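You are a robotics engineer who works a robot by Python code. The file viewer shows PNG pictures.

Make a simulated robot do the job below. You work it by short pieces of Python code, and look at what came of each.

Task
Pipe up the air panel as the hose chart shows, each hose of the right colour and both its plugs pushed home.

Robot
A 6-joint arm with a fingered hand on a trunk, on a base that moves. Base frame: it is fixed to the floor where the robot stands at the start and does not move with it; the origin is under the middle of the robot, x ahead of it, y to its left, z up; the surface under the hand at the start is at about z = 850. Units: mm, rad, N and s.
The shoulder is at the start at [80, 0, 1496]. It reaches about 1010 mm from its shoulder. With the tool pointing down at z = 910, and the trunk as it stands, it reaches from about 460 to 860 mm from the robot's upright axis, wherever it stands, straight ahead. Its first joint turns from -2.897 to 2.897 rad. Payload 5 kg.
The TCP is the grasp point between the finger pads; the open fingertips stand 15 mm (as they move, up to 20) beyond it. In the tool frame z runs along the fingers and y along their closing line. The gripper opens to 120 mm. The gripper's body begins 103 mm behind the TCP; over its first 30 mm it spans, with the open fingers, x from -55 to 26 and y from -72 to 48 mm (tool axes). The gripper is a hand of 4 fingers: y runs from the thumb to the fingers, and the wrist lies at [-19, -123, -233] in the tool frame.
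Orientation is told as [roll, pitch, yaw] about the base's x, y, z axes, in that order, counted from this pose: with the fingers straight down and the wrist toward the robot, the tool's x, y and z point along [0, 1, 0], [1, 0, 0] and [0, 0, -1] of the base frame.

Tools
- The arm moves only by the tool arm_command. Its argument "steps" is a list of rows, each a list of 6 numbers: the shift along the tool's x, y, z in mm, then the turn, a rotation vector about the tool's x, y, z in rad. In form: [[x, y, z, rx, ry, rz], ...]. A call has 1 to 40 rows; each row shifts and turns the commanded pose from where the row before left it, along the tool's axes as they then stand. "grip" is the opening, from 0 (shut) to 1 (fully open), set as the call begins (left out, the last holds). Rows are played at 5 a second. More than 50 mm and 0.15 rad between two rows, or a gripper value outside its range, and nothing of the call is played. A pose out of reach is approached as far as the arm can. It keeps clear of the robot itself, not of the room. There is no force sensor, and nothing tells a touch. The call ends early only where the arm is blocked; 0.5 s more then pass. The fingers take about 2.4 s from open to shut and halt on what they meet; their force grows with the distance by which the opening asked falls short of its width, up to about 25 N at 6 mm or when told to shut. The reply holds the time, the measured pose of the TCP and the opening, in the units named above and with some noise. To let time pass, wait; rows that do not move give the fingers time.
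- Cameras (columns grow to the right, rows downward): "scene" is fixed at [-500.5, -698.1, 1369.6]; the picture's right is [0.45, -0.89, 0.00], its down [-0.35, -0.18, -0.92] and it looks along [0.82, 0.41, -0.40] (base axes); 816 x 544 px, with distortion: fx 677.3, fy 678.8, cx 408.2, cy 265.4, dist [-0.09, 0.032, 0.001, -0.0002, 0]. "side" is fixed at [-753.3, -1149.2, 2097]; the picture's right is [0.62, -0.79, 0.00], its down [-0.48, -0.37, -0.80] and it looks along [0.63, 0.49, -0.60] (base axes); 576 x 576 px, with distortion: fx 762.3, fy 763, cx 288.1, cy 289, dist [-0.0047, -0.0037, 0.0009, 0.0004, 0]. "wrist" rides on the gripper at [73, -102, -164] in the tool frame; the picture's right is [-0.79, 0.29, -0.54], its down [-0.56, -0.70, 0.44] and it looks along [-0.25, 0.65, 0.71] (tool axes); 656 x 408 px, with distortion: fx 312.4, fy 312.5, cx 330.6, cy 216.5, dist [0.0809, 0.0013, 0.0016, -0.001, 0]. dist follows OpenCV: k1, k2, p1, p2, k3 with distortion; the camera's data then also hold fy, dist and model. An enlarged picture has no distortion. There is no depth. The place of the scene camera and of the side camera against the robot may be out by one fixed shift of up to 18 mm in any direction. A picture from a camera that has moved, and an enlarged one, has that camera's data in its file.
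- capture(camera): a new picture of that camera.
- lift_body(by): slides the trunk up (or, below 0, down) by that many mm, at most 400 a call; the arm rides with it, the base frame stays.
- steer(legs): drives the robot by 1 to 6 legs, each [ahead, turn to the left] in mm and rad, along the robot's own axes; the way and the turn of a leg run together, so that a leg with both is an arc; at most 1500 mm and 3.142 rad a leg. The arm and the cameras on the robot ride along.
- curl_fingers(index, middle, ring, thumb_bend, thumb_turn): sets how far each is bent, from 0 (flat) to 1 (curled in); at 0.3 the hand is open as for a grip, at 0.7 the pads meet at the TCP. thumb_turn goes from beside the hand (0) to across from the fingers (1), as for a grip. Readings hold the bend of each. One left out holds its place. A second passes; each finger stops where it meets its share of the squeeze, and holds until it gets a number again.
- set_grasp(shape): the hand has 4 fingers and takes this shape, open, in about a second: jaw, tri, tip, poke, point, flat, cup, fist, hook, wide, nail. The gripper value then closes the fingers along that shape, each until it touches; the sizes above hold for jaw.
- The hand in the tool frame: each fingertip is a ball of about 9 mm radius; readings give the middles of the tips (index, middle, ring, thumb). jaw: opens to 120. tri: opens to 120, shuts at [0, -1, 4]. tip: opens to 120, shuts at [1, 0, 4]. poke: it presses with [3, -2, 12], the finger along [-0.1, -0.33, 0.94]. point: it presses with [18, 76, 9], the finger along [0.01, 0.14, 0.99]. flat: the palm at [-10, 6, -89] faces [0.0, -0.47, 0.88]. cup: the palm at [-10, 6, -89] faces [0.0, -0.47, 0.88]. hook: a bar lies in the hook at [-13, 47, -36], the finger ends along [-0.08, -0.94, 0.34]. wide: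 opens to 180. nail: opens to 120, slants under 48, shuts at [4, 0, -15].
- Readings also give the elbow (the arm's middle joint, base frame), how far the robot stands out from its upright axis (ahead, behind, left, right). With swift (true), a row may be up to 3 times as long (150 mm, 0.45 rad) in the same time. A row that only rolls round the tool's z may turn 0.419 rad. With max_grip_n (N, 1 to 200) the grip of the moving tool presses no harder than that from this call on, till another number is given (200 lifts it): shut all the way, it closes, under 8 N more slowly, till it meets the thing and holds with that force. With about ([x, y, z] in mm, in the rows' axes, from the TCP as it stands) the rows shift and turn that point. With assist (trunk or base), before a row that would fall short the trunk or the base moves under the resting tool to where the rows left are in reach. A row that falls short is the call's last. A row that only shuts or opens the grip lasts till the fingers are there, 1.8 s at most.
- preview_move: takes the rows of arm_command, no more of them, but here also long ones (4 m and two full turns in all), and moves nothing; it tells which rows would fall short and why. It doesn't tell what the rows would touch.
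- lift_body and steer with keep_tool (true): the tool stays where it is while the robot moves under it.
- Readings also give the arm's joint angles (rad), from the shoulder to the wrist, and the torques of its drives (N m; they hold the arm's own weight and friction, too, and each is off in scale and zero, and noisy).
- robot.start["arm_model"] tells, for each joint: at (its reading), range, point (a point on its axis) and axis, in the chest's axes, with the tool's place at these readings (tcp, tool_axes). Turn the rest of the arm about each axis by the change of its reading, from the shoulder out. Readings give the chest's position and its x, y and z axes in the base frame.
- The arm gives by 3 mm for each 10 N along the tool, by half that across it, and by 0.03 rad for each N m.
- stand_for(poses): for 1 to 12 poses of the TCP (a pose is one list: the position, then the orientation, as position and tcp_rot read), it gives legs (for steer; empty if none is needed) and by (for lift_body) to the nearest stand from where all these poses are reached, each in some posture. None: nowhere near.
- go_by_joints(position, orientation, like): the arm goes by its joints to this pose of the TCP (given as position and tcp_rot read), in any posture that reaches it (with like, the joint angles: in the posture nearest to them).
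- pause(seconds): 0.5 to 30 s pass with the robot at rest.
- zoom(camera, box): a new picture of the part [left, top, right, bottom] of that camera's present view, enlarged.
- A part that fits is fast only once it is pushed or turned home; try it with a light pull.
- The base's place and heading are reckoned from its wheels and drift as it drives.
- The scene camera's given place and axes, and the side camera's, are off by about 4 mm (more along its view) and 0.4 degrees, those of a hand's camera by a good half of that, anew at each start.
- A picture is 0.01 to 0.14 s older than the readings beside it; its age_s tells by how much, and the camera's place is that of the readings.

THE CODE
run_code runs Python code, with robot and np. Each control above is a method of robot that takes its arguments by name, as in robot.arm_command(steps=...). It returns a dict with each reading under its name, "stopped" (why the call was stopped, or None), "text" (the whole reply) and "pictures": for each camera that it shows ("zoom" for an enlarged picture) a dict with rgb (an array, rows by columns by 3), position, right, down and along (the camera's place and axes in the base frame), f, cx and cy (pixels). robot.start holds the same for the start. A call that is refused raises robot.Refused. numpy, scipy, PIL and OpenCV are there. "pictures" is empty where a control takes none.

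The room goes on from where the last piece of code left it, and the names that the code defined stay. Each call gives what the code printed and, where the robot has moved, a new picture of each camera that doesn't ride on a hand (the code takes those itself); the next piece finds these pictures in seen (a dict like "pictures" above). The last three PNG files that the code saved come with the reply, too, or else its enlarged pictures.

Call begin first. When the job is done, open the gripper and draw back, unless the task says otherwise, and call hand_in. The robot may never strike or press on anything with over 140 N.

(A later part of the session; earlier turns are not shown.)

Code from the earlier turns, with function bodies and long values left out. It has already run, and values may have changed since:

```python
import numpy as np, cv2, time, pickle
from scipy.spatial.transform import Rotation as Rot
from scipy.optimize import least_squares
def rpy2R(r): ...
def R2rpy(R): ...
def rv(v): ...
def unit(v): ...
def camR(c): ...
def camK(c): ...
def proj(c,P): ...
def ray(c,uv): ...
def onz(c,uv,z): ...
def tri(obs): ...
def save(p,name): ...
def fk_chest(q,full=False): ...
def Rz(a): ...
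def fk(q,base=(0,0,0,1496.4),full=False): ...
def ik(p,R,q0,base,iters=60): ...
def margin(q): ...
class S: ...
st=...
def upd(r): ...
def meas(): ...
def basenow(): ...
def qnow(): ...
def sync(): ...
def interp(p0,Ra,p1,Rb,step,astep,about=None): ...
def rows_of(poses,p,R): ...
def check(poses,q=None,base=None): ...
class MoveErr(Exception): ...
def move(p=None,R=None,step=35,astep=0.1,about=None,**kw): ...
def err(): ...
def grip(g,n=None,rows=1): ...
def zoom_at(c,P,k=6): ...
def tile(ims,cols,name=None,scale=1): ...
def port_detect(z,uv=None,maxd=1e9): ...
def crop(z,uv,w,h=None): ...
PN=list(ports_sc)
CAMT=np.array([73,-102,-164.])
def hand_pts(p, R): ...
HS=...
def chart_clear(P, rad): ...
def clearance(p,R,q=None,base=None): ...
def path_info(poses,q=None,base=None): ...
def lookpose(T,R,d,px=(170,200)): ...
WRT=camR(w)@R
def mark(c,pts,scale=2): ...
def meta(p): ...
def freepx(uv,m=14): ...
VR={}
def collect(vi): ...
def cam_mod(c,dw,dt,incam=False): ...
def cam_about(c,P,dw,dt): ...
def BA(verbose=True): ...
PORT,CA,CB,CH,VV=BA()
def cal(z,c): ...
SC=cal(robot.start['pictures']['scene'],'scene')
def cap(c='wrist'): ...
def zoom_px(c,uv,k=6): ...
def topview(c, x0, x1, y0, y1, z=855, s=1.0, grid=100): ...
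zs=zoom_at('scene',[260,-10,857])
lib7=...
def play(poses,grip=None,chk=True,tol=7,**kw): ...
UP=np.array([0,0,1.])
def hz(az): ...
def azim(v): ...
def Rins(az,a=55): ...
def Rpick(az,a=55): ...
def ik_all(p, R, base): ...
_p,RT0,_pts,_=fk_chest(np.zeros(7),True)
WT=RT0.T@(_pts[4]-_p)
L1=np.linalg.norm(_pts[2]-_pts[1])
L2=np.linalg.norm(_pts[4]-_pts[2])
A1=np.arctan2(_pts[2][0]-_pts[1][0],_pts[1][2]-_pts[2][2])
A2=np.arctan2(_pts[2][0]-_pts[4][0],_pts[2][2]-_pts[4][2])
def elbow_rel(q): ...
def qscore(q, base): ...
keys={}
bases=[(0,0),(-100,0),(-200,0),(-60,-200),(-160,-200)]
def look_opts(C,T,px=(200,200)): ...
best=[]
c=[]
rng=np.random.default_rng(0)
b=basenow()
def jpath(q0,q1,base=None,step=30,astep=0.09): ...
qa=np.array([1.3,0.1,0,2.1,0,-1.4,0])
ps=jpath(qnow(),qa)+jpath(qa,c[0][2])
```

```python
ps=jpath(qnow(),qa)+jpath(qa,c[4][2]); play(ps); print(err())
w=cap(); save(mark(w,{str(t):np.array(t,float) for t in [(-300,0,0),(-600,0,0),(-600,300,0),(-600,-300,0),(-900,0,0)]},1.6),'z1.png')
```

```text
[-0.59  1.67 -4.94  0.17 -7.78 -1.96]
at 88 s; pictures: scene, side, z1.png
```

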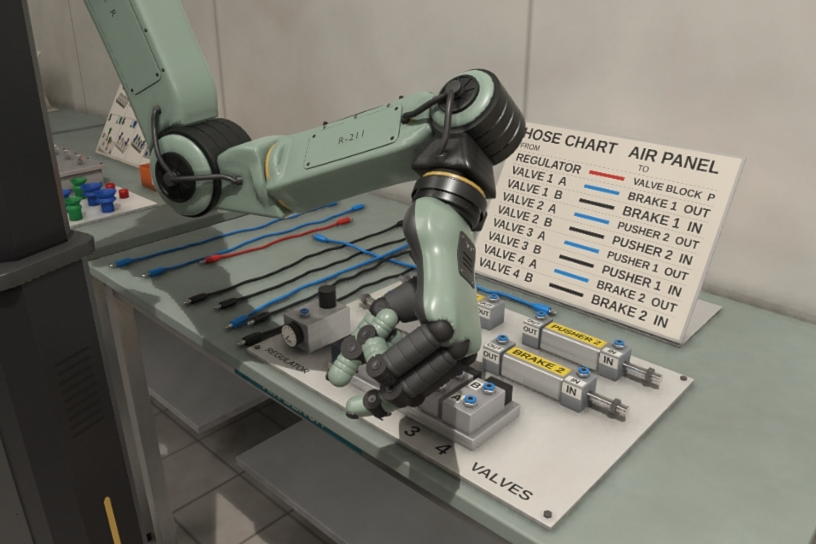

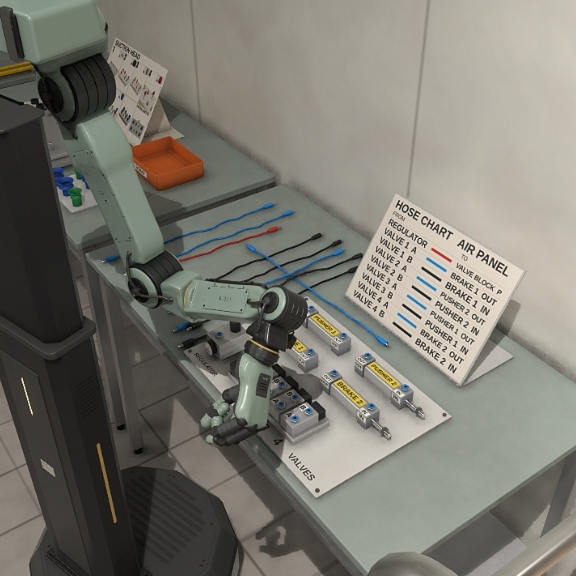

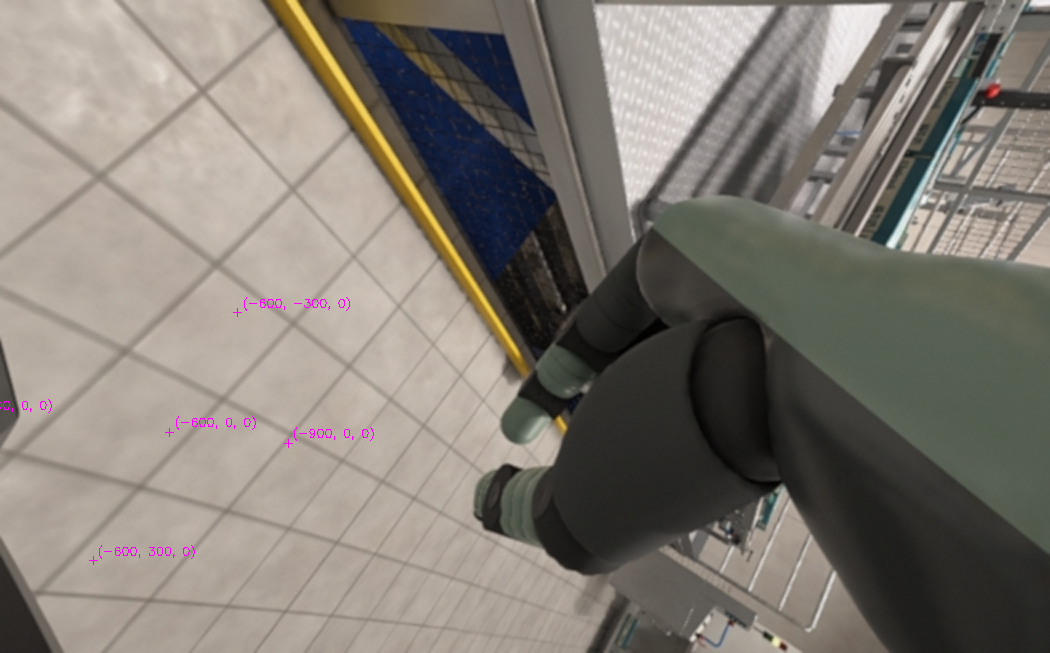

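```python
def sc(p,R,base,br=None):
    return max([qscore(q,base) for q in ik_all(p,R,base) if br is None or np.sign(q[5])==br]+[-9])
for b in [(-200,0),(-300,0),(-250,-120),(-330,-120),(-200,-200)]:
    base=(b[0],b[1],0,1556); print('BASE',b)
    for k in ['REG','P','1A','2B','4A','4B','B1IN','B1OUT','P1IN','P2OUT','P2IN','B2IN']:
        s=''
        for f in range(-170,31,10):
            a=sc(PORT[k]+[0,0,20],Rins(f),base,-1); c=sc(PORT[k]+[0,0,20],Rins(f),base,1)
            s+= '#' if min(a,c)>0.08 else '-' if a>0.08 else '+' if c>0.08 else '.'
        print('%6s'%k,s,end='   ' if k not in('2B','B1OUT','B2IN') else '\n')
    print({n:round(float(max(sc(*keys[n],(b[0],b[1],0,h),-1) for h in (1556,1500,1450,1400))),2) for n in ['U1f','U2f','Rf','K1f','K3f','K4f','X','park0','park60','park120']})
```

```text
BASE (-200, 0)
   REG ..#####.........##+..        P ######-.....#####+...       1A #####-.....#####+....       2B ####---#-######+++...
    4A ###---#-######+++....       4B ####--#-######++.....     B1IN ...####--#--#####+++.    B1OUT ...###--#-######++...
  P1IN ......##--#-#####....    P2OUT ......#-#.####.......     P2IN .....................     B2IN ....#--#-####........
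{'U1f': 0.28, 'U2f': 0.37, 'Rf': 0.03, 'K1f': 0.23, 'K3f': 0.06, 'K4f': 0.13, 'X': 0.32, 'park0': 0.61, 'park60': 0.41, 'park120': 0.46}
BASE (-300, 0)
   REG ..######--#...####+++        P ..####---#-######+++.       1A .#####--#-######+++..       2B ..###---#-######++...
    4A .###---#-######+.....       4B ..###--#-#####++.....     B1IN ......##--#-#####+...    B1OUT ......#--#-####+.....
  P1IN .........-..###......    P2OUT .....................     P2IN .....................     B2IN ..........#..........
{'U1f': -9.0, 'U2f': -9.0, 'Rf': -9.0, 'K1f': 0.17, 'K3f': 0.0, 'K4f': 0.01, 'X': -9.0, 'park0': 0.49, 'park60': 0.42, 'park120': 0.41}
BASE (-250, -120)
   REG ...######-.......###+        P .#######.......###++.       1A .######.......###++..       2B ######--.....####++..
    4A #####--...######++...       4B #####--#--######+++..     B1IN .....###---#-######++    B1OUT ....###--#--#####++..
  P1IN .......##--#-#####...    P2OUT ......#--#-####+.....     P2IN ......#-#.###+.......     B2IN ...###-#--#####+.....
{'U1f': -9.0, 'U2f': -9.0, 'Rf': -9.0, 'K1f': 0.34, 'K3f': 0.09, 'K4f': 0.24, 'X': -9.0, 'park0': 0.45, 'park60': 0.32, 'park120': 0.45}
BASE (-330, -120)
   REG ....#####---...#####+        P ...#####--#-######+++       1A .######--....#####++.       2B ..####---#-######+++.
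    4A .####---#-######+++..       4B ..###---#-######++...     B1IN .......##--#-#####+..    B1OUT ......##--#-#####+...
  P1IN ..........-..###.....    P2OUT .........-..##.......     P2IN .....................     B2IN ......#-#-####+......
{'U1f': -9.0, 'U2f': -9.0, 'Rf': -9.0, 'K1f': 0.08, 'K3f': -9.0, 'K4f': 0.13, 'X': -9.0, 'park0': 0.4, 'park60': 0.37, 'park120': 0.42}
BASE (-200, -200)
   REG .....#####..........+        P ....####..........++.       1A ...###...........++..       2B ..####.........##+...
    4A ####.......####++....       4B #####.......####+....     B1IN ....#####---#..#####+    B1OUT ..######--....####+++
  P1IN ......###--#--#####+.    P2OUT ....###--#-######+...     P2IN ....##--#-#####+.....     B2IN .####---#-######++...
{'U1f': -9.0, 'U2f': -0.02, 'Rf': -9.0, 'K1f': 0.45, 'K3f': 0.22, 'K4f': 0.28, 'X': 0.13, 'park0': 0.44, 'park60': 0.3, 'park120': 0.65}
at 88 s; pictures: none, as the robot has not moved
```

```python
play(jpath(qnow(),qa)); sync()
def cz(u,v): return np.array([250+(u+.5)/4-.5,170+(v+.5)/4-.5])
def res(x):
    px,py,az,w,L1_,L2_,w2,Lp=x; d=hz(az); s=np.cross(UP,d); F=np.array([px,py,850+w/2])
    def V(t,ww,ang): return F-d*t+ww/2/np.cos(np.pi/8)*(np.cos(np.radians(ang))*s+np.sin(np.radians(ang))*UP)
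    prs=[(F+d*Lp,(383,555)),(V(0,w,112.5),(505,385)),(V(0,w,67.5),(565,405)),(V(0,w,22.5),(603,467)),(V(0,w,-22.5),(608,535)),(V(0,w,-67.5),(577,568)),(V(0,w,157.5),(472,415)),
     (V(L1_,w,112.5),(760,257)),(V(L1_,w,67.5),(820,277)),(V(L1_,w,22.5),(853,335)),(V(L1_,w,-22.5),(857,412)),(V(L2_,w2,112.5),(855,245)),(V(L2_,w2,67.5),(890,255)),(V(L2_,w2,22.5),(917,295)),(V(L2_,w2,-22.5),(920,338))]
    return np.concatenate([proj(zs,P)-cz(*u) for P,u in prs])
s=least_squares(res,[245,-8,175,14,24,32,9,14]); print(s.x,s.fun)
zs2=zoom_at('side',[270,-20,857]); zs=zoom_at('scene',[270,-20,857])
tile([topview(zs,200,340,-90,70,857,5,20),topview(zs2,200,340,-90,70,857,5,20)],2,'z1.png')
```

```text
[248.59 -10.37 172.07  12.8   23.13  31.08   8.22  14.15] [ 0.23  0.45  0.23 -0.41 -1.51 -0.31 -0.21 -0.09  0.5  -0.05  0.26  0.03  0.58  0.53 -0.32 -0.33 -2.11 -0.39  0.3   0.56  1.11 -1.85  0.33  0.05  0.04  0.7
  0.1   0.55  0.48  0.56]
at 91 s; pictures: scene, side, z1.png
```

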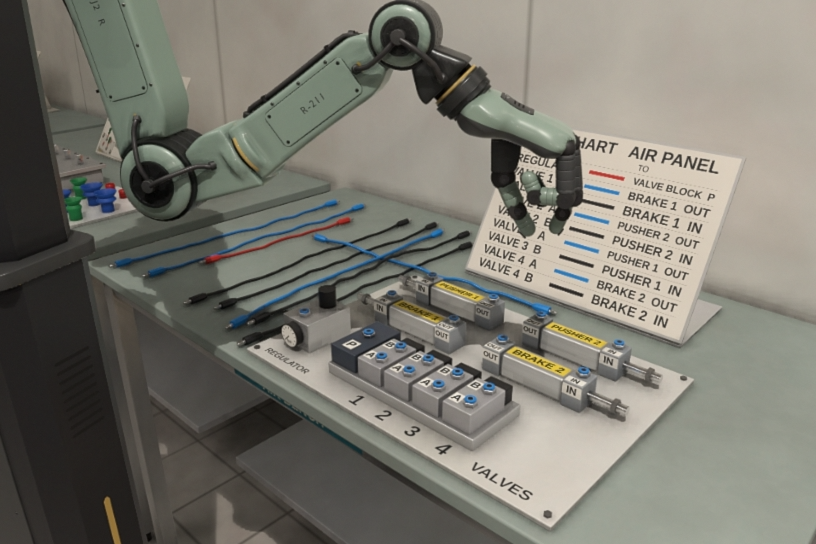

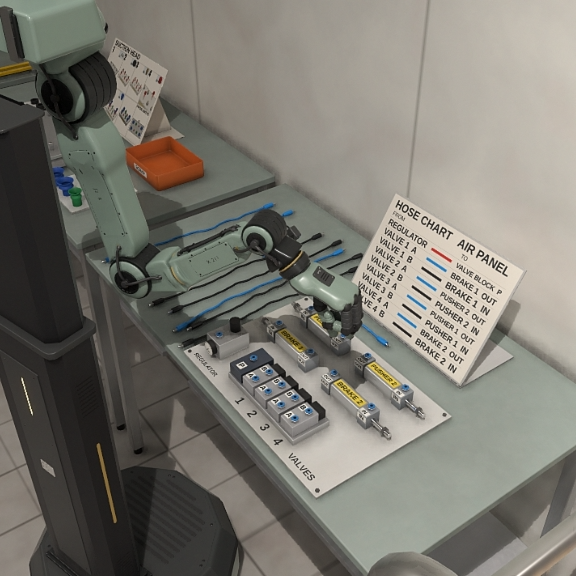

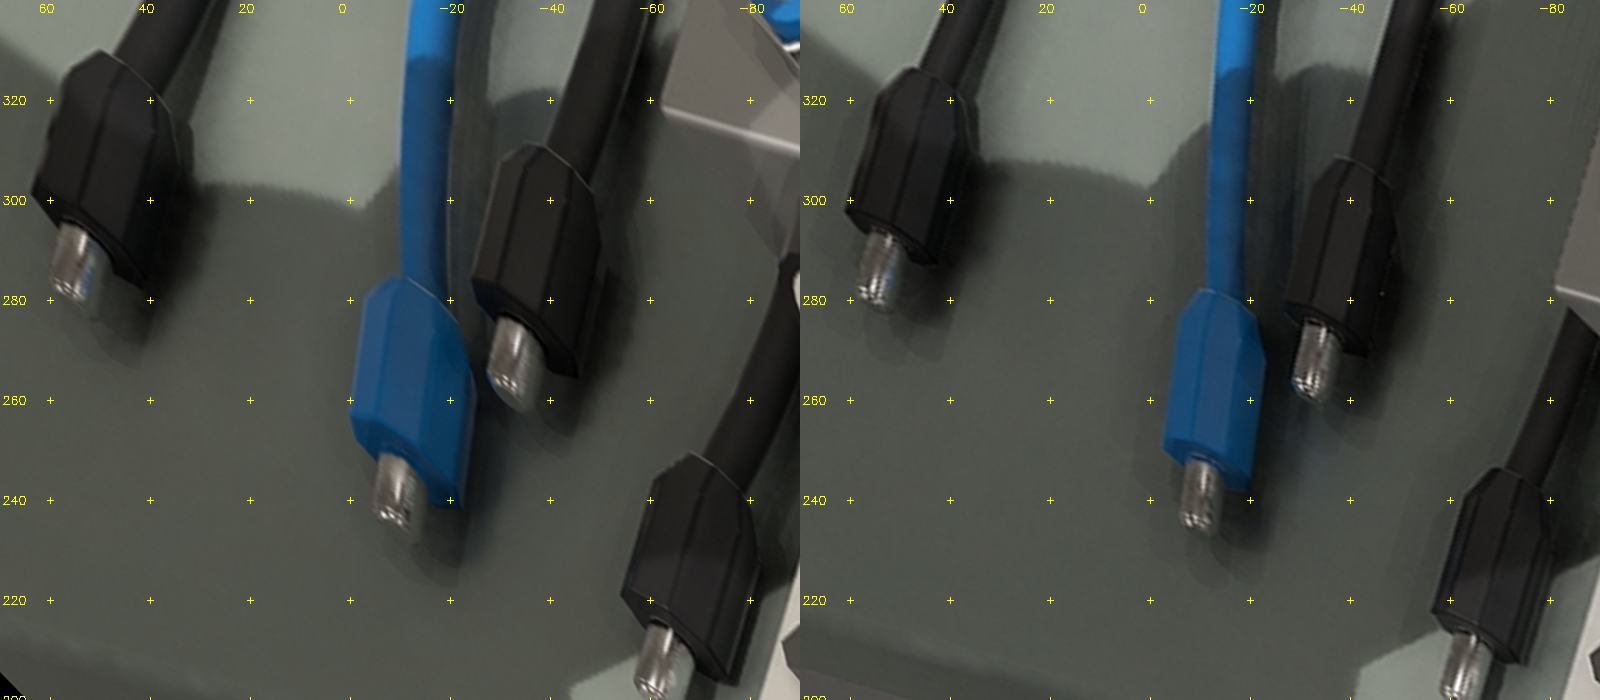

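```python
lib8 = r'''
if not hasattr(st,'T'): st.T=np.zeros(4)   # odometry -> room: dx, dy, dz, turn about the origin
def Tw(p): return Rz(st.T[3])@np.asarray(p,float)+st.T[:3]
def meas(): return Tw(st.r['position']), Rz(st.T[3])@rpy2R(st.r['tcp_rot'])
def basenow():
    c=Tw(st.r['chest position']); a=np.array(st.r['chest axes'])
    return (c[0],c[1],np.arctan2(a[0][1],a[0][0])+st.T[3],c[2])
def cal(z,c):
    if c=='scene': o=cam_mod(z,CA[:3]/1000,CA[3:])
    elif c=='side': o=cam_mod(z,CB[:3]/1000,CB[3:])
    else:
        o=cam_about(cam_mod(z,CH[:3]/1000,CH[3:],True),np.zeros(3),np.array([0,0,st.T[3]]),st.T[:3]); o['tcp']=meas()
    o['cam']=c; return o
def relax(g=0.5):
    p,R=meas(); st.p=st.p+g*(p-st.p); st.R=rv(g*0.6*Rot.from_matrix(R@st.R.T).as_rotvec())@st.R
USED=globals().get('USED',set())
def see_ports(nmax=6,tolmm=12,names=None):
    w=cap(); obs=[]; cand=[]
    for k in (names or PN):
        if k in USED or (PORT[k]-w['position'])@w['along']<50: continue
        if freepx(proj(w,PORT[k]),20): cand.append(k)
    order=[]
    while cand:
        k=max(cand,key=lambda k:min([np.linalg.norm(PORT[k]-PORT[j]) for j in order]+[1e4-np.linalg.norm(PORT[k]-w['position'])])); order.append(k); cand.remove(k)
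    for k in order:
        z=zoom_px('wrist',proj(w,PORT[k]),5); u=proj(z,PORT[k]); dist=np.linalg.norm(PORT[k]-w['position'])
        d=port_detect(z,u,tolmm*z['f']/dist)
        if d is not None: obs.append((k,meta(z),d[0]))
        if len(obs)>=nmax: break
    return obs
def pnp(obs,sig=(3,3,3,5,5,1)):
    P0=obs[0][1]['tcp'][0]
    f=lambda x:np.r_[np.concatenate([(proj(cam_about(c,P0,x[:3]/1000,x[3:]),PORT[k])-u)/0.4 for k,c,u in obs]),x/np.array(sig)]
    s=least_squares(f,np.zeros(6)); return P0,s.x,np.abs(s.fun[:-6]).max()*0.4
def register(obs_list):
    # obs_list: sightings from one or more poses, all taken with the present st.T
    est=[pnp(o,(3,3,30,20,20,1.5)) for o in obs_list]
    for e in est: print('reg',e[0],e[1],round(e[2],2))
    th=np.mean([e[1][2] for e in est])/1000
    t=np.mean([e[0]+e[1][3:]-Rz(th)@e[0] for e in est],0); t[2]=0
    st.T=np.r_[Rz(th)@st.T[:3]+t,st.T[3]+th]; st.p=Rz(th)@st.p+t; st.R=Rz(th)@st.R
    print('T',st.T[:3],round(st.T[3]*1000,1))
def drive(legs,**kw):
    r=upd(robot.steer(legs=legs,**kw)); print(r['robot x, y, heading'],r['stopped'],'' if r['text'].startswith('time') else r['text'][:300]); sync()
def trunk(h,keep=True):
    by=min(h,1558)-basenow()[3]
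    if abs(by)<4: return
    r=upd(robot.lift_body(by=float(by),keep_tool=keep))
    if r['stopped'] or not r['text'].startswith('time'): print(r['text'][:400])
    if not keep: st.p=st.p+[0,0,by]
    if np.linalg.norm(err()[:3])>4: print('trunk err',err()); sync()
'''
open('lib8.py','w').write(lib8); exec(lib8)
drive([[-200,0]])
v=lookpose([280,-380,910],rpy2R([0,0.1,-1.0]),340,(150,200)); ps=interp(st.p,st.R,*v,35,0.1); print(path_info(ps)); play(ps); relax()
o1=see_ports(); print([o[0] for o in o1])
v=lookpose([330,-300,910],rpy2R([0,0.1,-0.5]),340,(150,200)); ps=interp(st.p,st.R,*v,35,0.1); print(path_info(ps)); play(ps); relax()
o2=see_ports(); print([o[0] for o in o2])
register([o1,o2]); print(basenow())
for q in ik_all(np.array([258,-12,860.]),Rpick(172),basenow()): print(q,qscore(q,basenow()))
save(np.zeros((8,8,3)),'z1.png')
```

```text
[-202.0, -1.9, -0.002] None 
{'ok': True, 'q': array([ 1.07,  0.11,  0.  ,  1.97,  0.04, -1.54, -0.06]), 'margin': np.float64(0.46), 'jump': np.float64(0.05), 'zlow': 1031, 'chart': 426, 'q2min': np.float64(0.1), 'sing': np.float64(1.44)}
['1A', 'P2IN', 'P1OUT', '4B', 'B2OUT', 'B2IN']
{'ok': True, 'q': array([ 0.98,  0.23,  0.  ,  1.82,  0.24, -1.55, -0.42]), 'margin': np.float64(0.45), 'jump': np.float64(0.07), 'zlow': 1030, 'chart': 347, 'q2min': np.float64(0.13), 'sing': np.float64(1.54)}
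['1A', 'P1IN', 'P2OUT', '4B', 'B1OUT', 'B1IN']
reg [ 141.5 -425.3 1043.3] [ 0.28 -0.91  2.55  0.24  2.61  0.37] 0.11
reg [ 229.5 -406.  1044.7] [-0.82  0.2   2.63  0.52  2.82  0.55] 0.13
T [-0.7   2.23  0.  ] 2.6
(np.float64(-200.7920353892629), np.float64(-0.08521461277378872), np.float64(0.0006875145174804402), np.float64(1555.0))
[ 0.29  0.56  0.    0.53  0.56 -1.76 -1.6 ] 0.0841515223741664
[ 0.29  0.56  0.    0.53 -2.58  1.76  1.54] 0.0841515223741664
at 97 s; pictures: scene, side, z1.png
```

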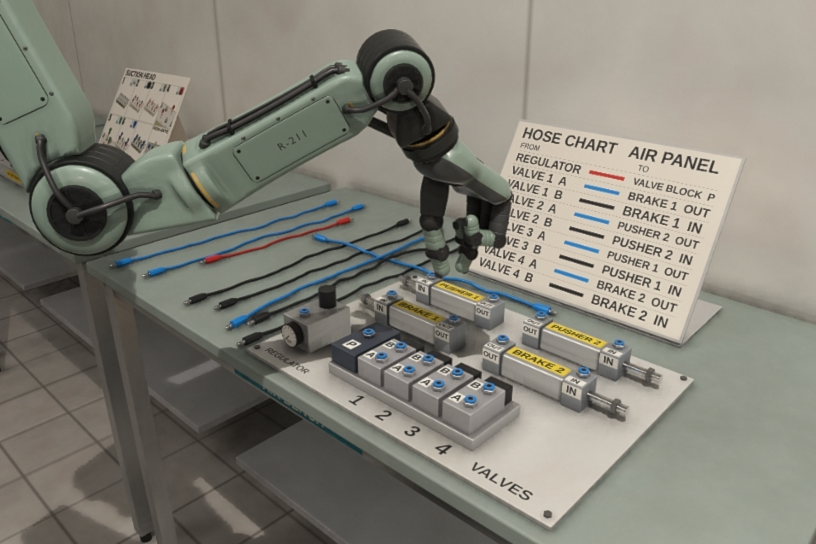

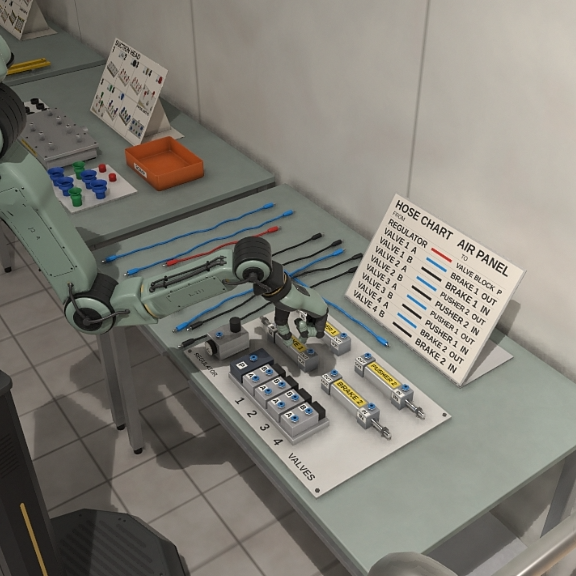

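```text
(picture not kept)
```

```python
lib9 = r'''
PNn=hz(-16.46); PNt=hz(73.54); PO=PORT['1A'].copy(); PO[2]=0
def uvz(P): D=np.asarray(P,float)-PO; return np.stack([D@PNn,D@PNt,D[...,2]],-1)
def xyz(u,v,z): return PO+u*PNn+v*PNt+z*UP
BOX=[(-35,95,-182,85,866),(-24,88,-174,80,908),(-8,76,150,205,908),(-28,-8,158,198,905),(35,70,160,196,940),(-80,320,-325,225,855)]
for _a,_b,_s in [('B1IN','B1OUT',1),('P1IN','P1OUT',1),('B2IN','B2OUT',-1),('P2IN','P2OUT',-1)]:
    _A,_B=uvz(PORT[_a]),uvz(PORT[_b]); lo,hi=min(_A[1],_B[1]),max(_A[1],_B[1])
    BOX.append((_A[0]-28,_A[0]+14,lo-14,hi+14,900)); BOX.append((_A[0]-19,_A[0]+5,min(_A[1],_A[1]+_s*80),max(_A[1],_A[1]+_s*80),887))
def obst(P,rad,skip=()):
    U=uvz(P); out=[(P[:,2]-850-rad+1000*((U[:,0]<-125-rad)),'table')]
    for b in BOX:
        e=np.stack([np.maximum(b[0]-U[:,0],U[:,0]-b[1]),np.maximum(b[2]-U[:,1],U[:,1]-b[3]),U[:,2]-b[4]],1)
        out.append((np.linalg.norm(np.maximum(e,0),axis=1)+np.minimum(e.max(1),0)-rad,'box%d'%BOX.index(b)))
    for k in PN:
        if k in skip: continue
        top=PORT[k][2]+(36 if k in USED else 0); e=np.stack([np.linalg.norm(P[:,:2]-PORT[k][:2],axis=1)-8,P[:,2]-top],1)
        out.append((np.linalg.norm(np.maximum(e,0),axis=1)+np.minimum(e.max(1),0)-rad,k))
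    out.append((chart_clear(P,rad),'chart'))
    return out
def clear_of(p,R,q=None,base=None,skip=(),first=0):
    P=hand_pts(p,R)[first:]; rad=HS[first:,3]
    if q is not None:
        _,_,pts,_=fk(q,base,True); P=np.r_[P,[pts[2],(pts[2]+pts[4])/2]]; rad=np.r_[rad,75,55]
    o=min(obst(P,rad,skip),key=lambda x:x[0].min()); return round(float(o[0].min()),1),o[1],int(o[0].argmin())+first
def path_info(poses,q=None,base=None,skip=()):
    q=qnow() if q is None else q; base=basenow() if base is None else base; m=9;jump=0;cl=(9e9,);s6=9;qs=9
    for i,(p,R) in enumerate(poses):
        q2,ok=ik(p,R,q,base)
        if not ok: return dict(ok=False,i=i,n=len(poses),q=q2)
        jump=max(jump,np.abs(q2-q).max()); q=q2; m=min(m,margin(q)); cl=min(cl,clear_of(p,R,q,base,skip)+(i,)); s6=min(s6,abs(q[5])); qs=min(qs,qscore(q,base))
    return dict(ok=True,n=len(poses),q=q,margin=round(float(m),2),jump=round(float(jump),2),clear=cl,sing=round(float(s6),2),score=round(float(qs),2))
def frame_of(d):
    a=unit(np.cross(d,[0.3,0.5,0.81])); return np.c_[a,np.cross(d,a),d]
_an=np.linspace(0,2*np.pi,48,endpoint=False)
def _rings(L): return np.concatenate([np.c_[r*np.cos(_an),r*np.sin(_an),np.full(48,t)] for t,r in L])
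BODY=_rings([(0,6.65),(-23,6.65),(-31,4.3)]); PIN=_rings([(0.5,3.0),(12.6,3.0),(13.6,2.55),(14.1,1.8)])
def finger_caps():
    p,R=meas(); ft=np.array(st.r['fingertips']); i,t=ft[0],ft[3]
    C=[(i,i+[0,11,-20],10.2),(i+[0,11,-20],[3,42,-45],12.5),(t,t+[0,-11,-21],10.2),(t+[0,-11,-21],[0,-42,-55],13),([0,-42,-55],[0,-36,-95],18),
       ([-11,5,-28],[-13,38,-24],12),([-35,0,-37],[-37,33,-33],12),([-11,5,-28],ft[1],11),([-35,0,-37],ft[2],11),([-13,38,-24],[-15,35,-80],13),([-37,33,-33],[-40,30,-85],13),([-15,20,-100],[-19,-60,-150],40),([-19,-60,-150],[-19,-123,-233],45)]
    return [(p+R@np.array(a,float),p+R@np.array(b,float),r) for a,b,r in C]
def occluded(C,X,caps):
    occ=np.zeros(len(X),bool); D=X-C; L=np.linalg.norm(D,axis=1); D=D/L[:,None]
    for a,b,r in caps:
        for s in np.linspace(0,1,max(2,int(np.linalg.norm(b-a)/r*2.5)+1)):
            c=a+(b-a)*s-C; t=D@c; occ|=(c@c-t*t<r*r)&(t<L+3)&(t>0)
    return occ
def outline(c,F,Rp,caps=(),sp=0.6):
    out=[]; polys=[]
    for M in (BODY,PIN):
        uv=proj(c,F+M@Rp.T); h=cv2.convexHull(uv.astype(np.float32),returnPoints=False)[:,0]; polys.append((uv[h],M[h]))
    front=(np.asarray(c['position'])-F)@Rp[:,2]>0
    sc_=c['f']/np.linalg.norm(F-c['position']); X=[];N=[];Lb=[]
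    for j,(uv,M) in enumerate(polys):
        cen=uv.mean(0); u2=np.r_[uv,uv[:1]]; M2=np.r_[M,M[:1]]; seg=np.linalg.norm(np.diff(u2,axis=0),axis=1); cs=np.r_[0,np.cumsum(seg)]
        s=np.arange(0,cs[-1],sp*sc_); k=np.clip(np.searchsorted(cs,s,'right')-1,0,len(seg)-1); t=((s-cs[k])/np.maximum(seg[k],1e-9))[:,None]
        U=u2[k]*(1-t)+u2[k+1]*t; XX=M2[k]*(1-t)+M2[k+1]*t; T=(u2[k+1]-u2[k])/np.maximum(seg[k],1e-9)[:,None]; n=np.c_[T[:,1],-T[:,0]]; n*=np.sign(((U-cen)*n).sum(1))[:,None]
        op=polys[1-j][0].astype(np.float32); ins=np.array([cv2.pointPolygonTest(op,(float(a),float(b)),True) for a,b in U])>-0.4*sc_
        keep=~(ins&(XX[:,2]>-5))&(XX[:,2]>-30.5) if j==0 else (XX[:,2]>1.5)&(front|~ins)
        X.append(XX[keep]);N.append(n[keep]);Lb.append(np.full(keep.sum(),j))
    X=np.concatenate(X);N=np.concatenate(N);Lb=np.concatenate(Lb)
    k=~occluded(np.asarray(c['position']),F+X@Rp.T,caps)
    return X[k],N[k],Lb[k],sc_
def feat(c):
    if '_f' not in c:
        im=np.sqrt(np.asarray(c['rgb']).astype(np.float32)/255)*255; c['_f']={0:im}
    return c['_f']
def blur(c,s):
    f=feat(c); s=round(s*2)/2
    if s not in f: f[s]=cv2.GaussianBlur(f[0],(0,0),s)
    return f[s]
def samp(im,uv): 
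    sh=uv.shape[:-1]; u=uv.reshape(-1,2).astype(np.float32); n=len(u); m=(n+999)//1000*1000; u=np.r_[u,np.zeros((m-n,2),np.float32)].reshape(-1,1000,2)
    return cv2.remap(im,u[...,0],u[...,1],cv2.INTER_LINEAR,borderMode=cv2.BORDER_REPLICATE).reshape(m,-1)[:n].reshape(*sh,-1)
def colness(px,col):
    v=(px/255)**2*255; r,g,b=v[...,0],v[...,1],v[...,2]
    if col=='blue': return np.clip(((b-r)/(b+r+20)-0.1)/0.25,0,1)
    if col=='red': return np.clip(((r-g)/(r+g+20)-0.1)/0.25,0,1)
    return np.clip((78-v.max(-1))/25,0,1)
def fit_plug(cams,F,d,col,sigF,sigd,caps=(),coarse=True,seed=0):
    # sigF: 3x3 (columns: one-sigma shifts), sigd: 3x2 (columns: one-sigma turns as rotation vectors)
    F0=np.array(F,float); Rp0=frame_of(unit(d)); sigF=np.asarray(sigF,float); sigd=np.asarray(sigd,float); piv=np.array([0,0,-10.])
    def pose(x): Rp=rv(sigd@x[3:])@Rp0; return F0+Rp0@piv+sigF@x[:3]-Rp@piv,Rp
    x=np.zeros(5); rng=np.random.default_rng(seed)
    if coarse:
        S=np.ones(5)*1.3
        for it,(bl,n) in enumerate([(0.7,2500),(0.6,800),(0.45,600),(0.3,500)]):
            Fx,Rx=pose(x); O=[outline(c,Fx,Rx,caps,1.2) for c in cams]; Xs=x+rng.normal(size=(n,5))*S; Xs[0]=x
            Rs=Rot.from_rotvec(Xs[:,3:]@sigd.T).as_matrix()@Rp0; Fs=F0+Rp0@piv+Xs[:,:3]@sigF.T-Rs@piv; tot=-0.25*(Xs**2).sum(1)
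            for c,(X,N,Lb,k) in zip(cams,O):
                if len(X)<4: continue
                uv=proj(c,(Fs[:,None]+np.einsum('nij,mj->nmi',Rs,X)).reshape(-1,3)).reshape(n,-1,2); im=blur(c,max(0.8,bl*k*0.7))
                a=samp(im,uv-N*bl*k*1.2); b=samp(im,uv+N*bl*k*1.2); g=np.minimum(np.linalg.norm(a-b,axis=-1)/50,1)
                ca,cb=colness(a,col),colness(b,col)
                tot=tot+np.where(Lb==0,0.35*g+0.35*ca+0.65*np.maximum(ca-cb,0),0.6*g).sum(1)
            o=np.argsort(-tot); x=Xs[o[0]]; S=np.maximum(Xs[o[:12]].std(0)*0.9,S*0.3)
    for it,rngmm in enumerate([1.2,0.9,0.6,0.5]):
        Fx,Rx=pose(x); data=[]
        for c in cams:
            X,N,Lb,k=outline(c,Fx,Rx,caps)
            if len(X)<4: data.append(None); continue
            uv=proj(c,Fx+X@Rx.T); m=max(rngmm*k,2); s=np.arange(-m-1,m+1.01,0.5); im=blur(c,max(0.5,0.1*k))
            pr=samp(im,uv[:,None]+N[:,None]*s[None,:,None]); g=np.linalg.norm(pr[:,4:]-pr[:,:-4],axis=-1); ss=s[2:-2]
            j=(g*np.exp(-0.5*(ss/m/0.9)**2)).argmax(1); gm=g[np.arange(len(j)),j]; H,W=im.shape[:2]
            wgt=np.clip((gm-5)/15,0,1)*((j>0)&(j<len(ss)-1))*(uv[:,0]>3)*(uv[:,0]<W-3)*(uv[:,1]>3)*(uv[:,1]<H-3)
            data.append((X,N,uv+N*ss[j][:,None],wgt,k,Lb))
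        def res(y):
            Fy,Ry=pose(y); o=[y]
            for c,D in zip(cams,data):
                if D is None: continue
                e=((proj(c,Fy+D[0]@Ry.T)-D[2])*D[1]).sum(1)/D[4]; o.append(D[3]*np.sign(e)*np.sqrt(np.log1p((e/0.3)**2))*0.55)
            return np.concatenate(o)
        s_=least_squares(res,x+1e-6,max_nfev=15); x=s_.x
    Fx,Rx=pose(x); q=[]
    for c,D in zip(cams,data):
        if D is None: q.append((0,0)); continue
        e=((proj(c,Fx+D[0]@Rx.T)-D[2])*D[1]).sum(1)/D[4]; q.append((int(((np.abs(e)<0.35)&(D[3]>0.3)).sum()),len(e)))
    return dict(F=Fx,d=Rx[:,2],tip=Fx+14.1*Rx[:,2],q=q,x=x,cams=cams,caps=caps)
def show_fit(r,extra=(),size=330,span=62,cen=None):
    ims=[]
    for c in r['cams']:
        C=r['F']-5*r['d'] if cen is None else cen; k=c['f']/np.linalg.norm(C-c['position']); s=size/(span*k); u0=proj(c,C)
        a=0
        if c['cam']=='wrist': e=proj(c,C+UP)-u0; a=np.arctan2(e[0],-e[1])
        A=s*np.array([[np.cos(a),np.sin(a)],[-np.sin(a),np.cos(a)]]); M=np.c_[A,size/2-A@u0]
        im=cv2.warpAffine(np.asarray(c['rgb']),M,(size,size),flags=cv2.INTER_CUBIC); im=(255*(im/255.)**0.75).astype(np.uint8)
        Rp=frame_of(r['d']); X=outline(c,r['F'],Rp,r['caps'],1.2)[0]
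        if len(X):
            for u in np.atleast_2d(proj(c,r['F']+X@Rp.T))@A.T+M[:,2]: cv2.circle(im,(int(u[0]*16),int(u[1]*16)),12,(255,255,0),-1,cv2.LINE_AA,4)
        for P in extra:
            u=A@proj(c,P)+M[:,2]; cv2.drawMarker(im,(int(round(u[0])),int(round(u[1]))),(255,0,255),cv2.MARKER_CROSS,9,1)
        ims.append(im)
    return ims
ZP=856.4
def fit_lying(cams,xy,az,col,s=4,sa=0.12,sz=0.3,caps=()):
    d=hz(az); return fit_plug(cams,[xy[0],xy[1],ZP],d,col,np.diag([s,s,sz]),np.c_[UP*sa,np.cross(UP,d)*0.03],caps)
'''
open('lib9.py','w').write(lib9); exec(lib9)
ims=[]; t=time.time()
for xy,az,col in [((250,-12),170,'blue'),((276,-34),168,'black'),((296,52),165,'black')]:
    r=fit_lying([zs,zs2],xy,az,col); print(r['F'],azim(r['d']),r['d'],r['q'],r['x']); ims+=show_fit(r)
print(time.time()-t)
tile(ims,4,'z1.png')
w=cap(); im=topview(SC,50,620,-750,-50,900,1.6,0)
for b in BOX:
    pts=[proj(SC,xyz(u,v,b[4])) for u,v in [(b[0],b[2]),(b[0],b[3]),(b[1],b[3]),(b[1],b[2])]]
    if b is BOX[0]: im=cv2.resize(SC['rgb'],None,fx=2.5,fy=2.5,interpolation=cv2.INTER_CUBIC)
    cv2.polylines(im,[((np.array(pts)+.5)*2.5).astype(np.int32)],True,(255,0,255),1)
save(im[620:1360,560:1800],'z2.png')
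```

```text
[248.07 -11.09 856.83] 173.40077287787733 [-0.99  0.11  0.02] [(147, 155), (142, 157)] [-0.46  0.37  0.85  0.49 -0.59]
[281.08 -25.87 856.32] 177.84600084910457 [-1.    0.04  0.01] [(91, 147), (85, 153)] [ 1.32  2.46 -0.61  1.43 -0.34]
[297.03  52.13 856.52] 158.9950856491306 [-0.93  0.36  0.02] [(109, 167), (94, 162)] [ 0.18 -0.22 -0.14 -0.87 -0.55]
1.095963716506958
at 97 s; pictures: z1.png, z2.png
```

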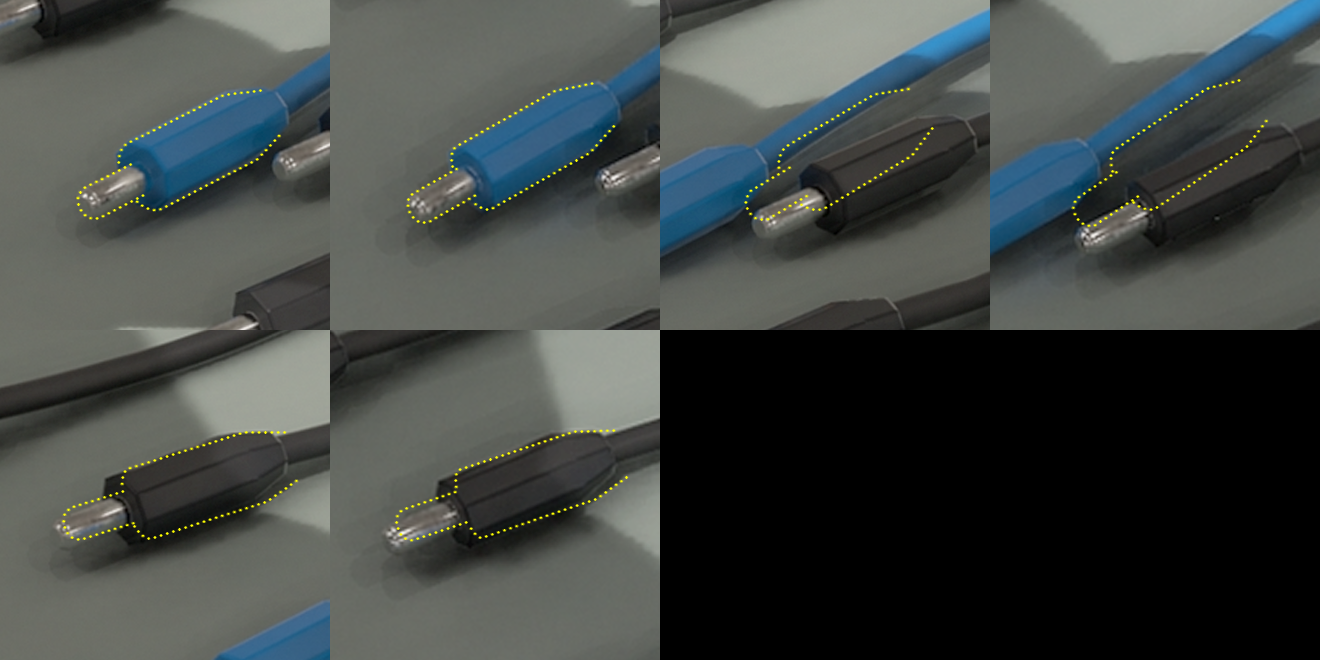

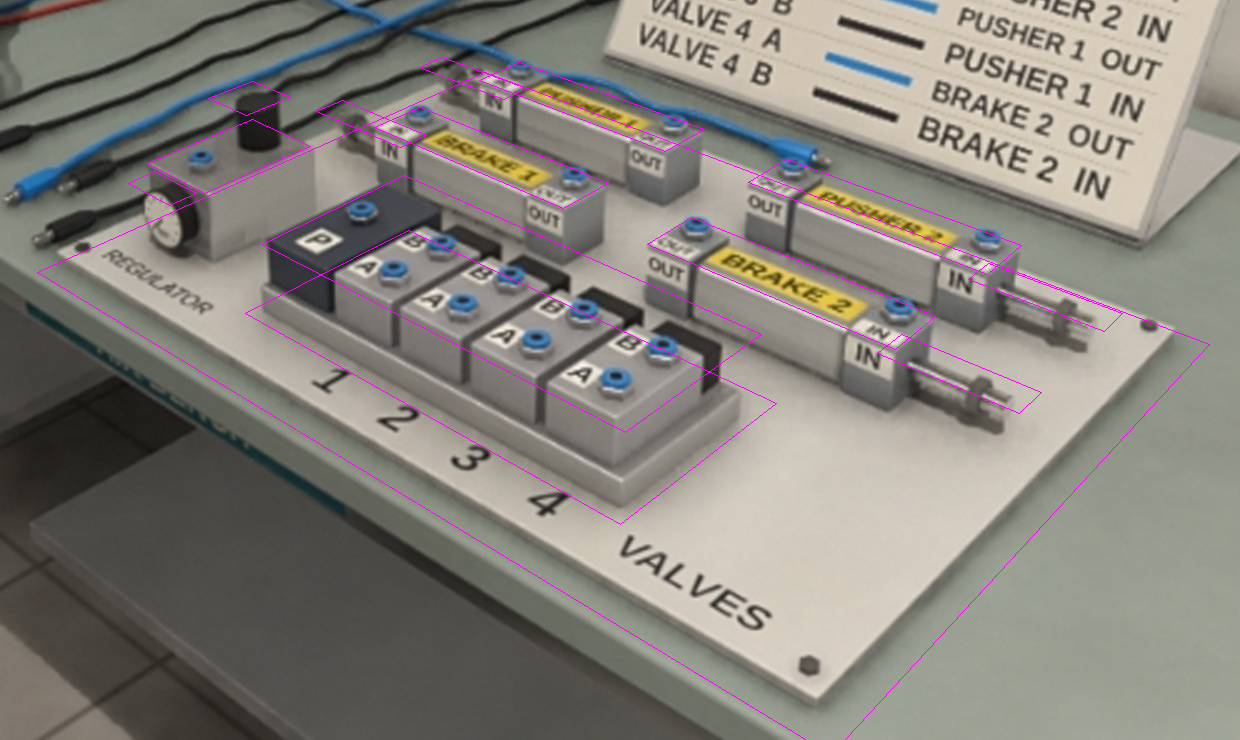

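```python
for c in (zs,zs2):
    for n,P in [('black',[288,-38,860]),('black2',[306,48,860]),('black3',[228,-68,860]),('shadow',[285,-24,850]),('shadow2',[280,15,850]),('near',[290,-48,850]),('lit',[335,15,850]),('pin',[268,-33,857])]:
        print(n,crop(c,proj(c,np.array(P,float)),5).reshape(-1,3).mean(0),end=' ')
    print()
w=VR[0]['w']; print(w['rgb'][30,10],w['rgb'][60,60])
for c in (zs,zs2):
    im=cv2.GaussianBlur(c['rgb'].astype(np.float32),(0,0),1.5); s=np.clip((im[...,0]-im[...,1])/(im[...,0]+im[...,1]+10)*1500+128,0,255); save(s,'z1.png' if c is zs else 'z2.png')
```

```text
black [36.56 34.6  32.52] black2 [28.64 27.56 25.64] black3 [34.4  32.48 30.2 ] shadow [117.6  111.96 104.56] shadow2 [79.44 82.12 74.16] near [40.92 42.16 37.32] lit [138.28 142.92 131.16] pin [95.36 89.08 81.56] 
black [29.64 28.44 27.08] black2 [30.28 29.24 27.72] black3 [30.76 29.52 28.24] shadow [21.84 21.12 21.36] shadow2 [78.84 82.   75.76] near [37.48 39.68 35.24] lit [134.88 140.68 131.32] pin [85.16 79.68 73.16] 
[113 117 110] [ 50 112 165]
at 97 s; pictures: z1.png, z2.png
```

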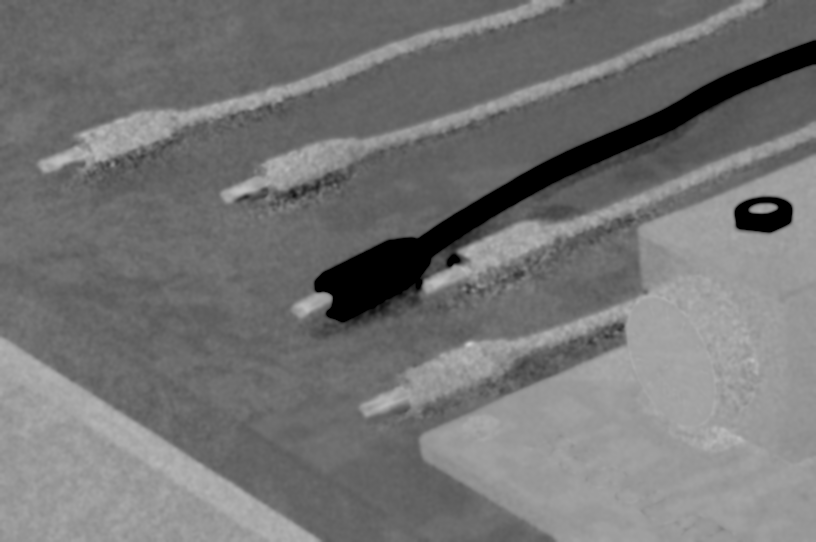

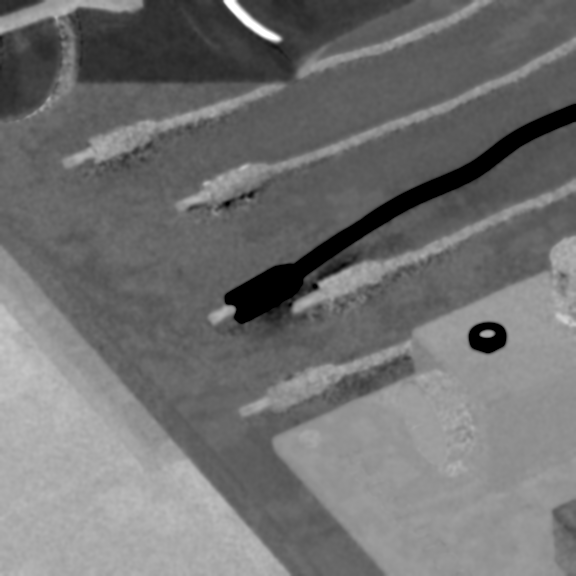

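```python
lib9=lib9.replace("im=np.sqrt(np.asarray(c['rgb']).astype(np.float32)/255)*255; c['_f']={0:im}",
 "raw=np.asarray(c['rgb']).astype(np.float32); g=cv2.GaussianBlur(raw,(0,0),1.2); h=np.clip((g[...,0]-g[...,1])/(g[...,0]+g[...,1]+10),-0.02,0.015)*800; c['_f']={0:np.dstack([np.sqrt(raw/255)*255,h])}")
lib9=lib9.replace("v=(px/255)**2*255;","v=(px[...,:3]/255)**2*255;").replace("return np.clip((78-v.max(-1))/25,0,1)","ng=np.clip((px[...,3]+8)/12,0,1)\n    if col=='metal': return ng*np.clip((v.max(-1)-40)/30,0,1)*np.clip((0.3-np.abs(r-b)/(r+b+20))/0.15,0,1)\n    return np.clip((80-v.max(-1))/25,0,1)*ng")
lib9=lib9.replace("0.6*g).sum(1)","0.6*g+0.4*colness(a,'metal')+0.3*np.maximum(colness(a,'metal')-colness(b,'metal'),0)).sum(1)")
open('lib9.py','w').write(lib9); exec(lib9)
for c in (zs,zs2): c.pop('_f',None)
ims=[]; t=time.time()
for xy,az,col in [((250,-12),170,'blue'),((276,-34),168,'black'),((296,52),165,'black'),((216,-66),165,'black')]:
    r=fit_lying([zs,zs2],xy,az,col); print(r['F'],azim(r['d']),r['d'],r['q'],r['x']); ims+=show_fit(r)
tile(ims,4,'z1.png')
```

```text
[248.2  -11.09 856.85] 173.47144579508176 [-0.99  0.11  0.02] [(146, 156), (144, 157)] [-0.43  0.38  0.82  0.5  -0.67]
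[274.89 -34.87 856.75] 167.23743564158892 [-0.98  0.22  0.02] [(137, 157), (124, 158)] [-0.28 -0.25  0.47 -0.11 -0.7 ]
[293.07  51.73 857.09] 166.5662829177572 [-0.97  0.23  0.03] [(127, 161), (140, 160)] [-0.72 -0.    1.2   0.23 -1.11]
[213.14 -65.02 856.96] 164.9823333752482 [-0.97  0.26  0.01] [(150, 161), (142, 162)] [-0.72  0.24  1.37 -0.   -0.49]
at 97 s; pictures: z1.png
```

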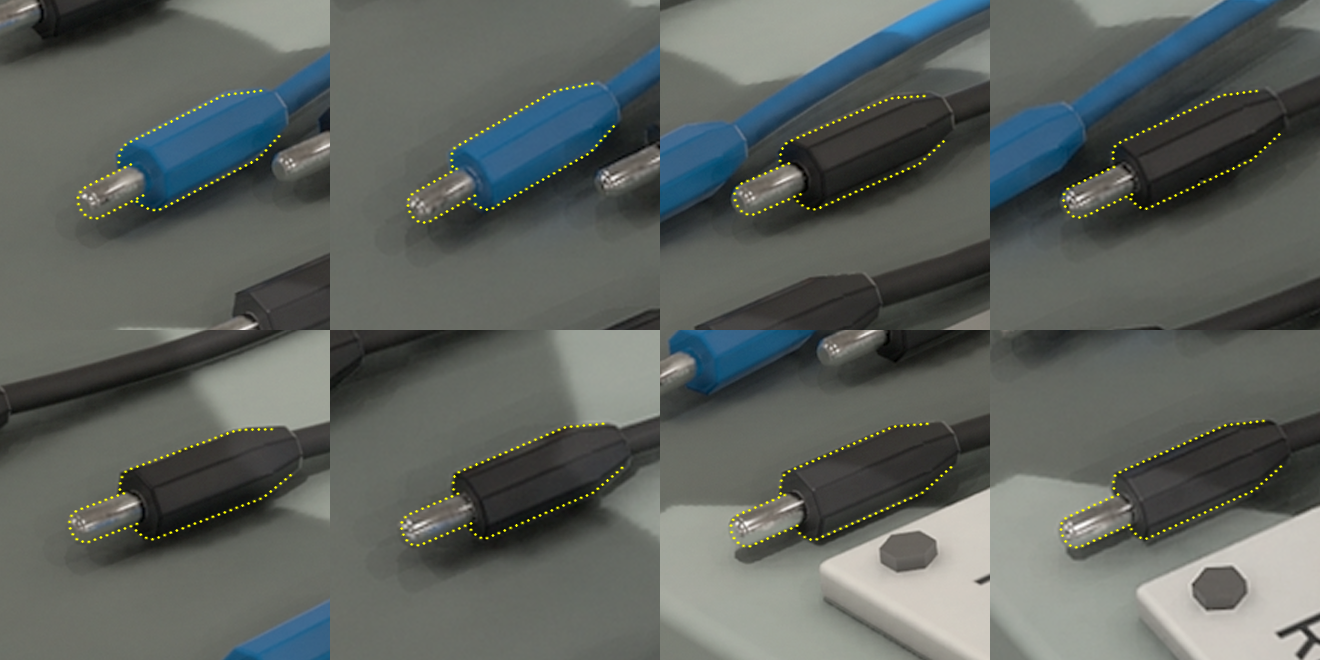

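```python
libA = r'''
def pinch_t():
    ft=np.array(st.r['fingertips']); return (ft[0]+ft[3])/2
def gap():
    ft=np.array(st.r['fingertips']); return np.linalg.norm(ft[0]-ft[3])-18
PIN_T=np.array([1.0,-0.6,4.4])
def pick_pose(F,az,t=11,h=9.3,a=55,zs=850.3):
    R=Rpick(az,a); C=np.array([F[0],F[1],zs+h])-t*hz(az); return C-R@PIN_T,R
def goto(p,R,via=None,show=True,**kw):
    q0=qnow(); b=basenow(); ps=[]
    for pp,RR in (via or [])+[(p,R)]:
        q=min(ik_all(pp,RR,b),key=lambda q:(np.sign(q[5])!=np.sign(q0[5]),np.abs(q-q0).sum())); ps+=jpath(q0,q); q0=q
    ps[-1]=(np.array(p,float),R); return ps
def views(P,names=('wrist','scene','side'),kw=4):
    return [zoom_at(c,P,kw if c=='wrist' else 6) for c in names]
def draw_tips(ims,r,size=330,span=62):
    p,R=meas(); ft=np.array(st.r['fingertips'])
    for im,c in zip(ims,r['cams']):
        C=r['F']-5*r['d']; k=c['f']/np.linalg.norm(C-c['position']); s=size/(span*k); u0=proj(c,C); a=0
        if c['cam']=='wrist': e=proj(c,C+UP)-u0; a=np.arctan2(e[0],-e[1])
        A=s*np.array([[np.cos(a),np.sin(a)],[-np.sin(a),np.cos(a)]])
        for j in (0,3):
            P=p+R@ft[j]; u=A@(proj(c,P)-u0)+size/2; rr=9*s*c['f']/((P-c['position'])@c['along'])
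            cv2.circle(im,(int(u[0]*16),int(u[1]*16)),int(rr*16),(255,0,255),1,cv2.LINE_AA,4)
    return ims
'''
open('libA.py','w').write(libA); exec(libA)
grip(0.2,rows=3); print(st.r['fingertips'],gap())
F=np.array([248.2,-11.1,856.8]); az=173.5
p,R=pick_pose(F,az,h=9.3+22)
ps=goto(p+[0,0,110],R); print(path_info(ps)); play(ps); sync()
ps=interp(st.p,st.R,p,R,20,0.1); print(path_info(ps)); play(ps); print(err())
cams=views(F+[8,0,10]); r=fit_lying(cams,F,az,'blue',s=2,sz=1.5,caps=finger_caps()); print(r['F'],azim(r['d']),r['q'])
tile(draw_tips(show_fit(r,size=520,span=100),r,520,100),3,'z1.png')
```

```text
[[1.1, 20.3, 4.2], [-11.0, -3.7, -55.0], [-33.6, -7.9, -64.7], [-0.2, -21.8, 3.7]] 24.123034078755538
{'ok': False, 'i': 17, 'n': 24, 'q': array([ 0.46,  0.37,  0.  ,  1.36,  0.57, -2.01, -1.07])}
Traceback (most recent call last):
  File "code30", line 31, in <module>
    ps=goto(p+[0,0,110],R); print(path_info(ps)); play(ps); sync()
                                                  ~~~~^^^^
MoveErr: not reachable (False, 17, array([ 0.46,  0.37,  0.  ,  1.36,  0.57, -2.01, -1.07]), np.float64(0.0033732865770899068), np.float64(0.039040664029758754)) of 24
at 98 s; pictures: scene, side
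```

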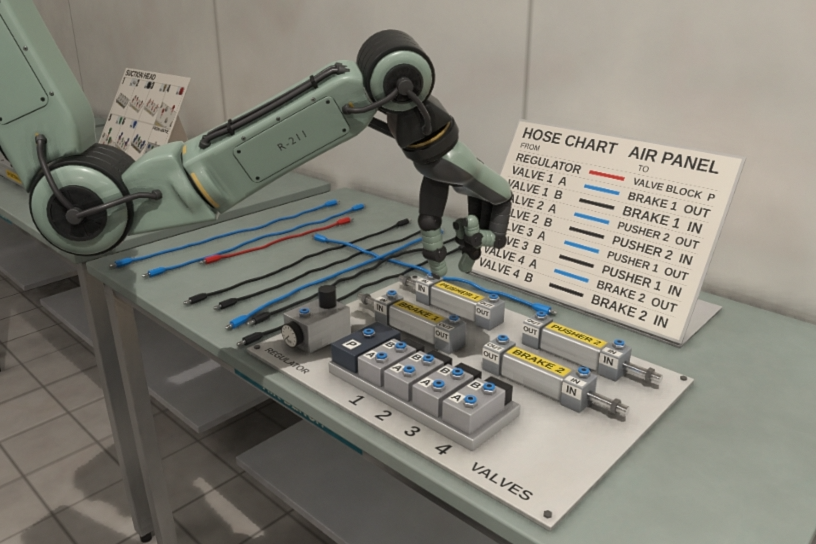

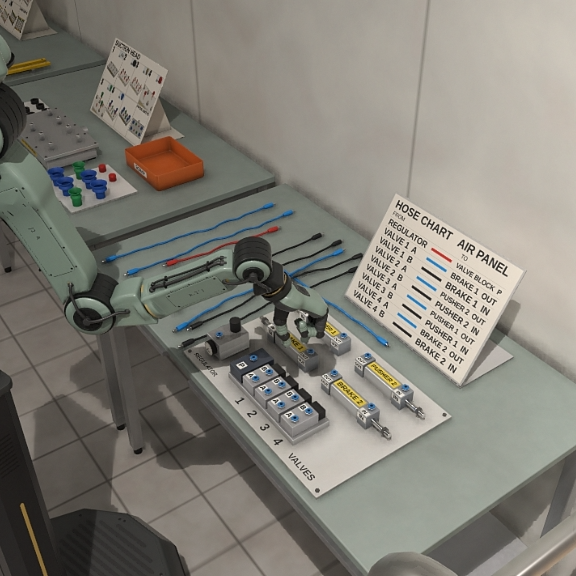

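```python
ps=goto(p,R,via=[(p+[10,10,120],Rpick(125,65))]); print(path_info(ps)); play(ps); sync(); move(p,R); print(err())
cams=views(F+[8,0,10]); r=fit_lying(cams,F,az,'blue',s=2,sz=1.5,caps=finger_caps()); print(r['F'],azim(r['d']),r['q'])
tile(draw_tips(show_fit(r,size=520,span=100),r,520,100),3,'z1.png')
```

```text
{'ok': True, 'n': 25, 'q': array([ 0.28,  0.52,  0.  ,  0.7 ,  0.57, -1.86, -1.55]), 'margin': 0.14, 'jump': 0.12, 'clear': (22.4, 'table', 1, 24), 'sing': 1.56, 'score': 0.11}
[-1.08 -0.06 -0.03  2.   -0.09  1.24]
[248.72 -10.61 856.41] 175.46393714682026 [(68, 79), (128, 140), (109, 122)]
at 104 s; pictures: scene, side, z1.png
```

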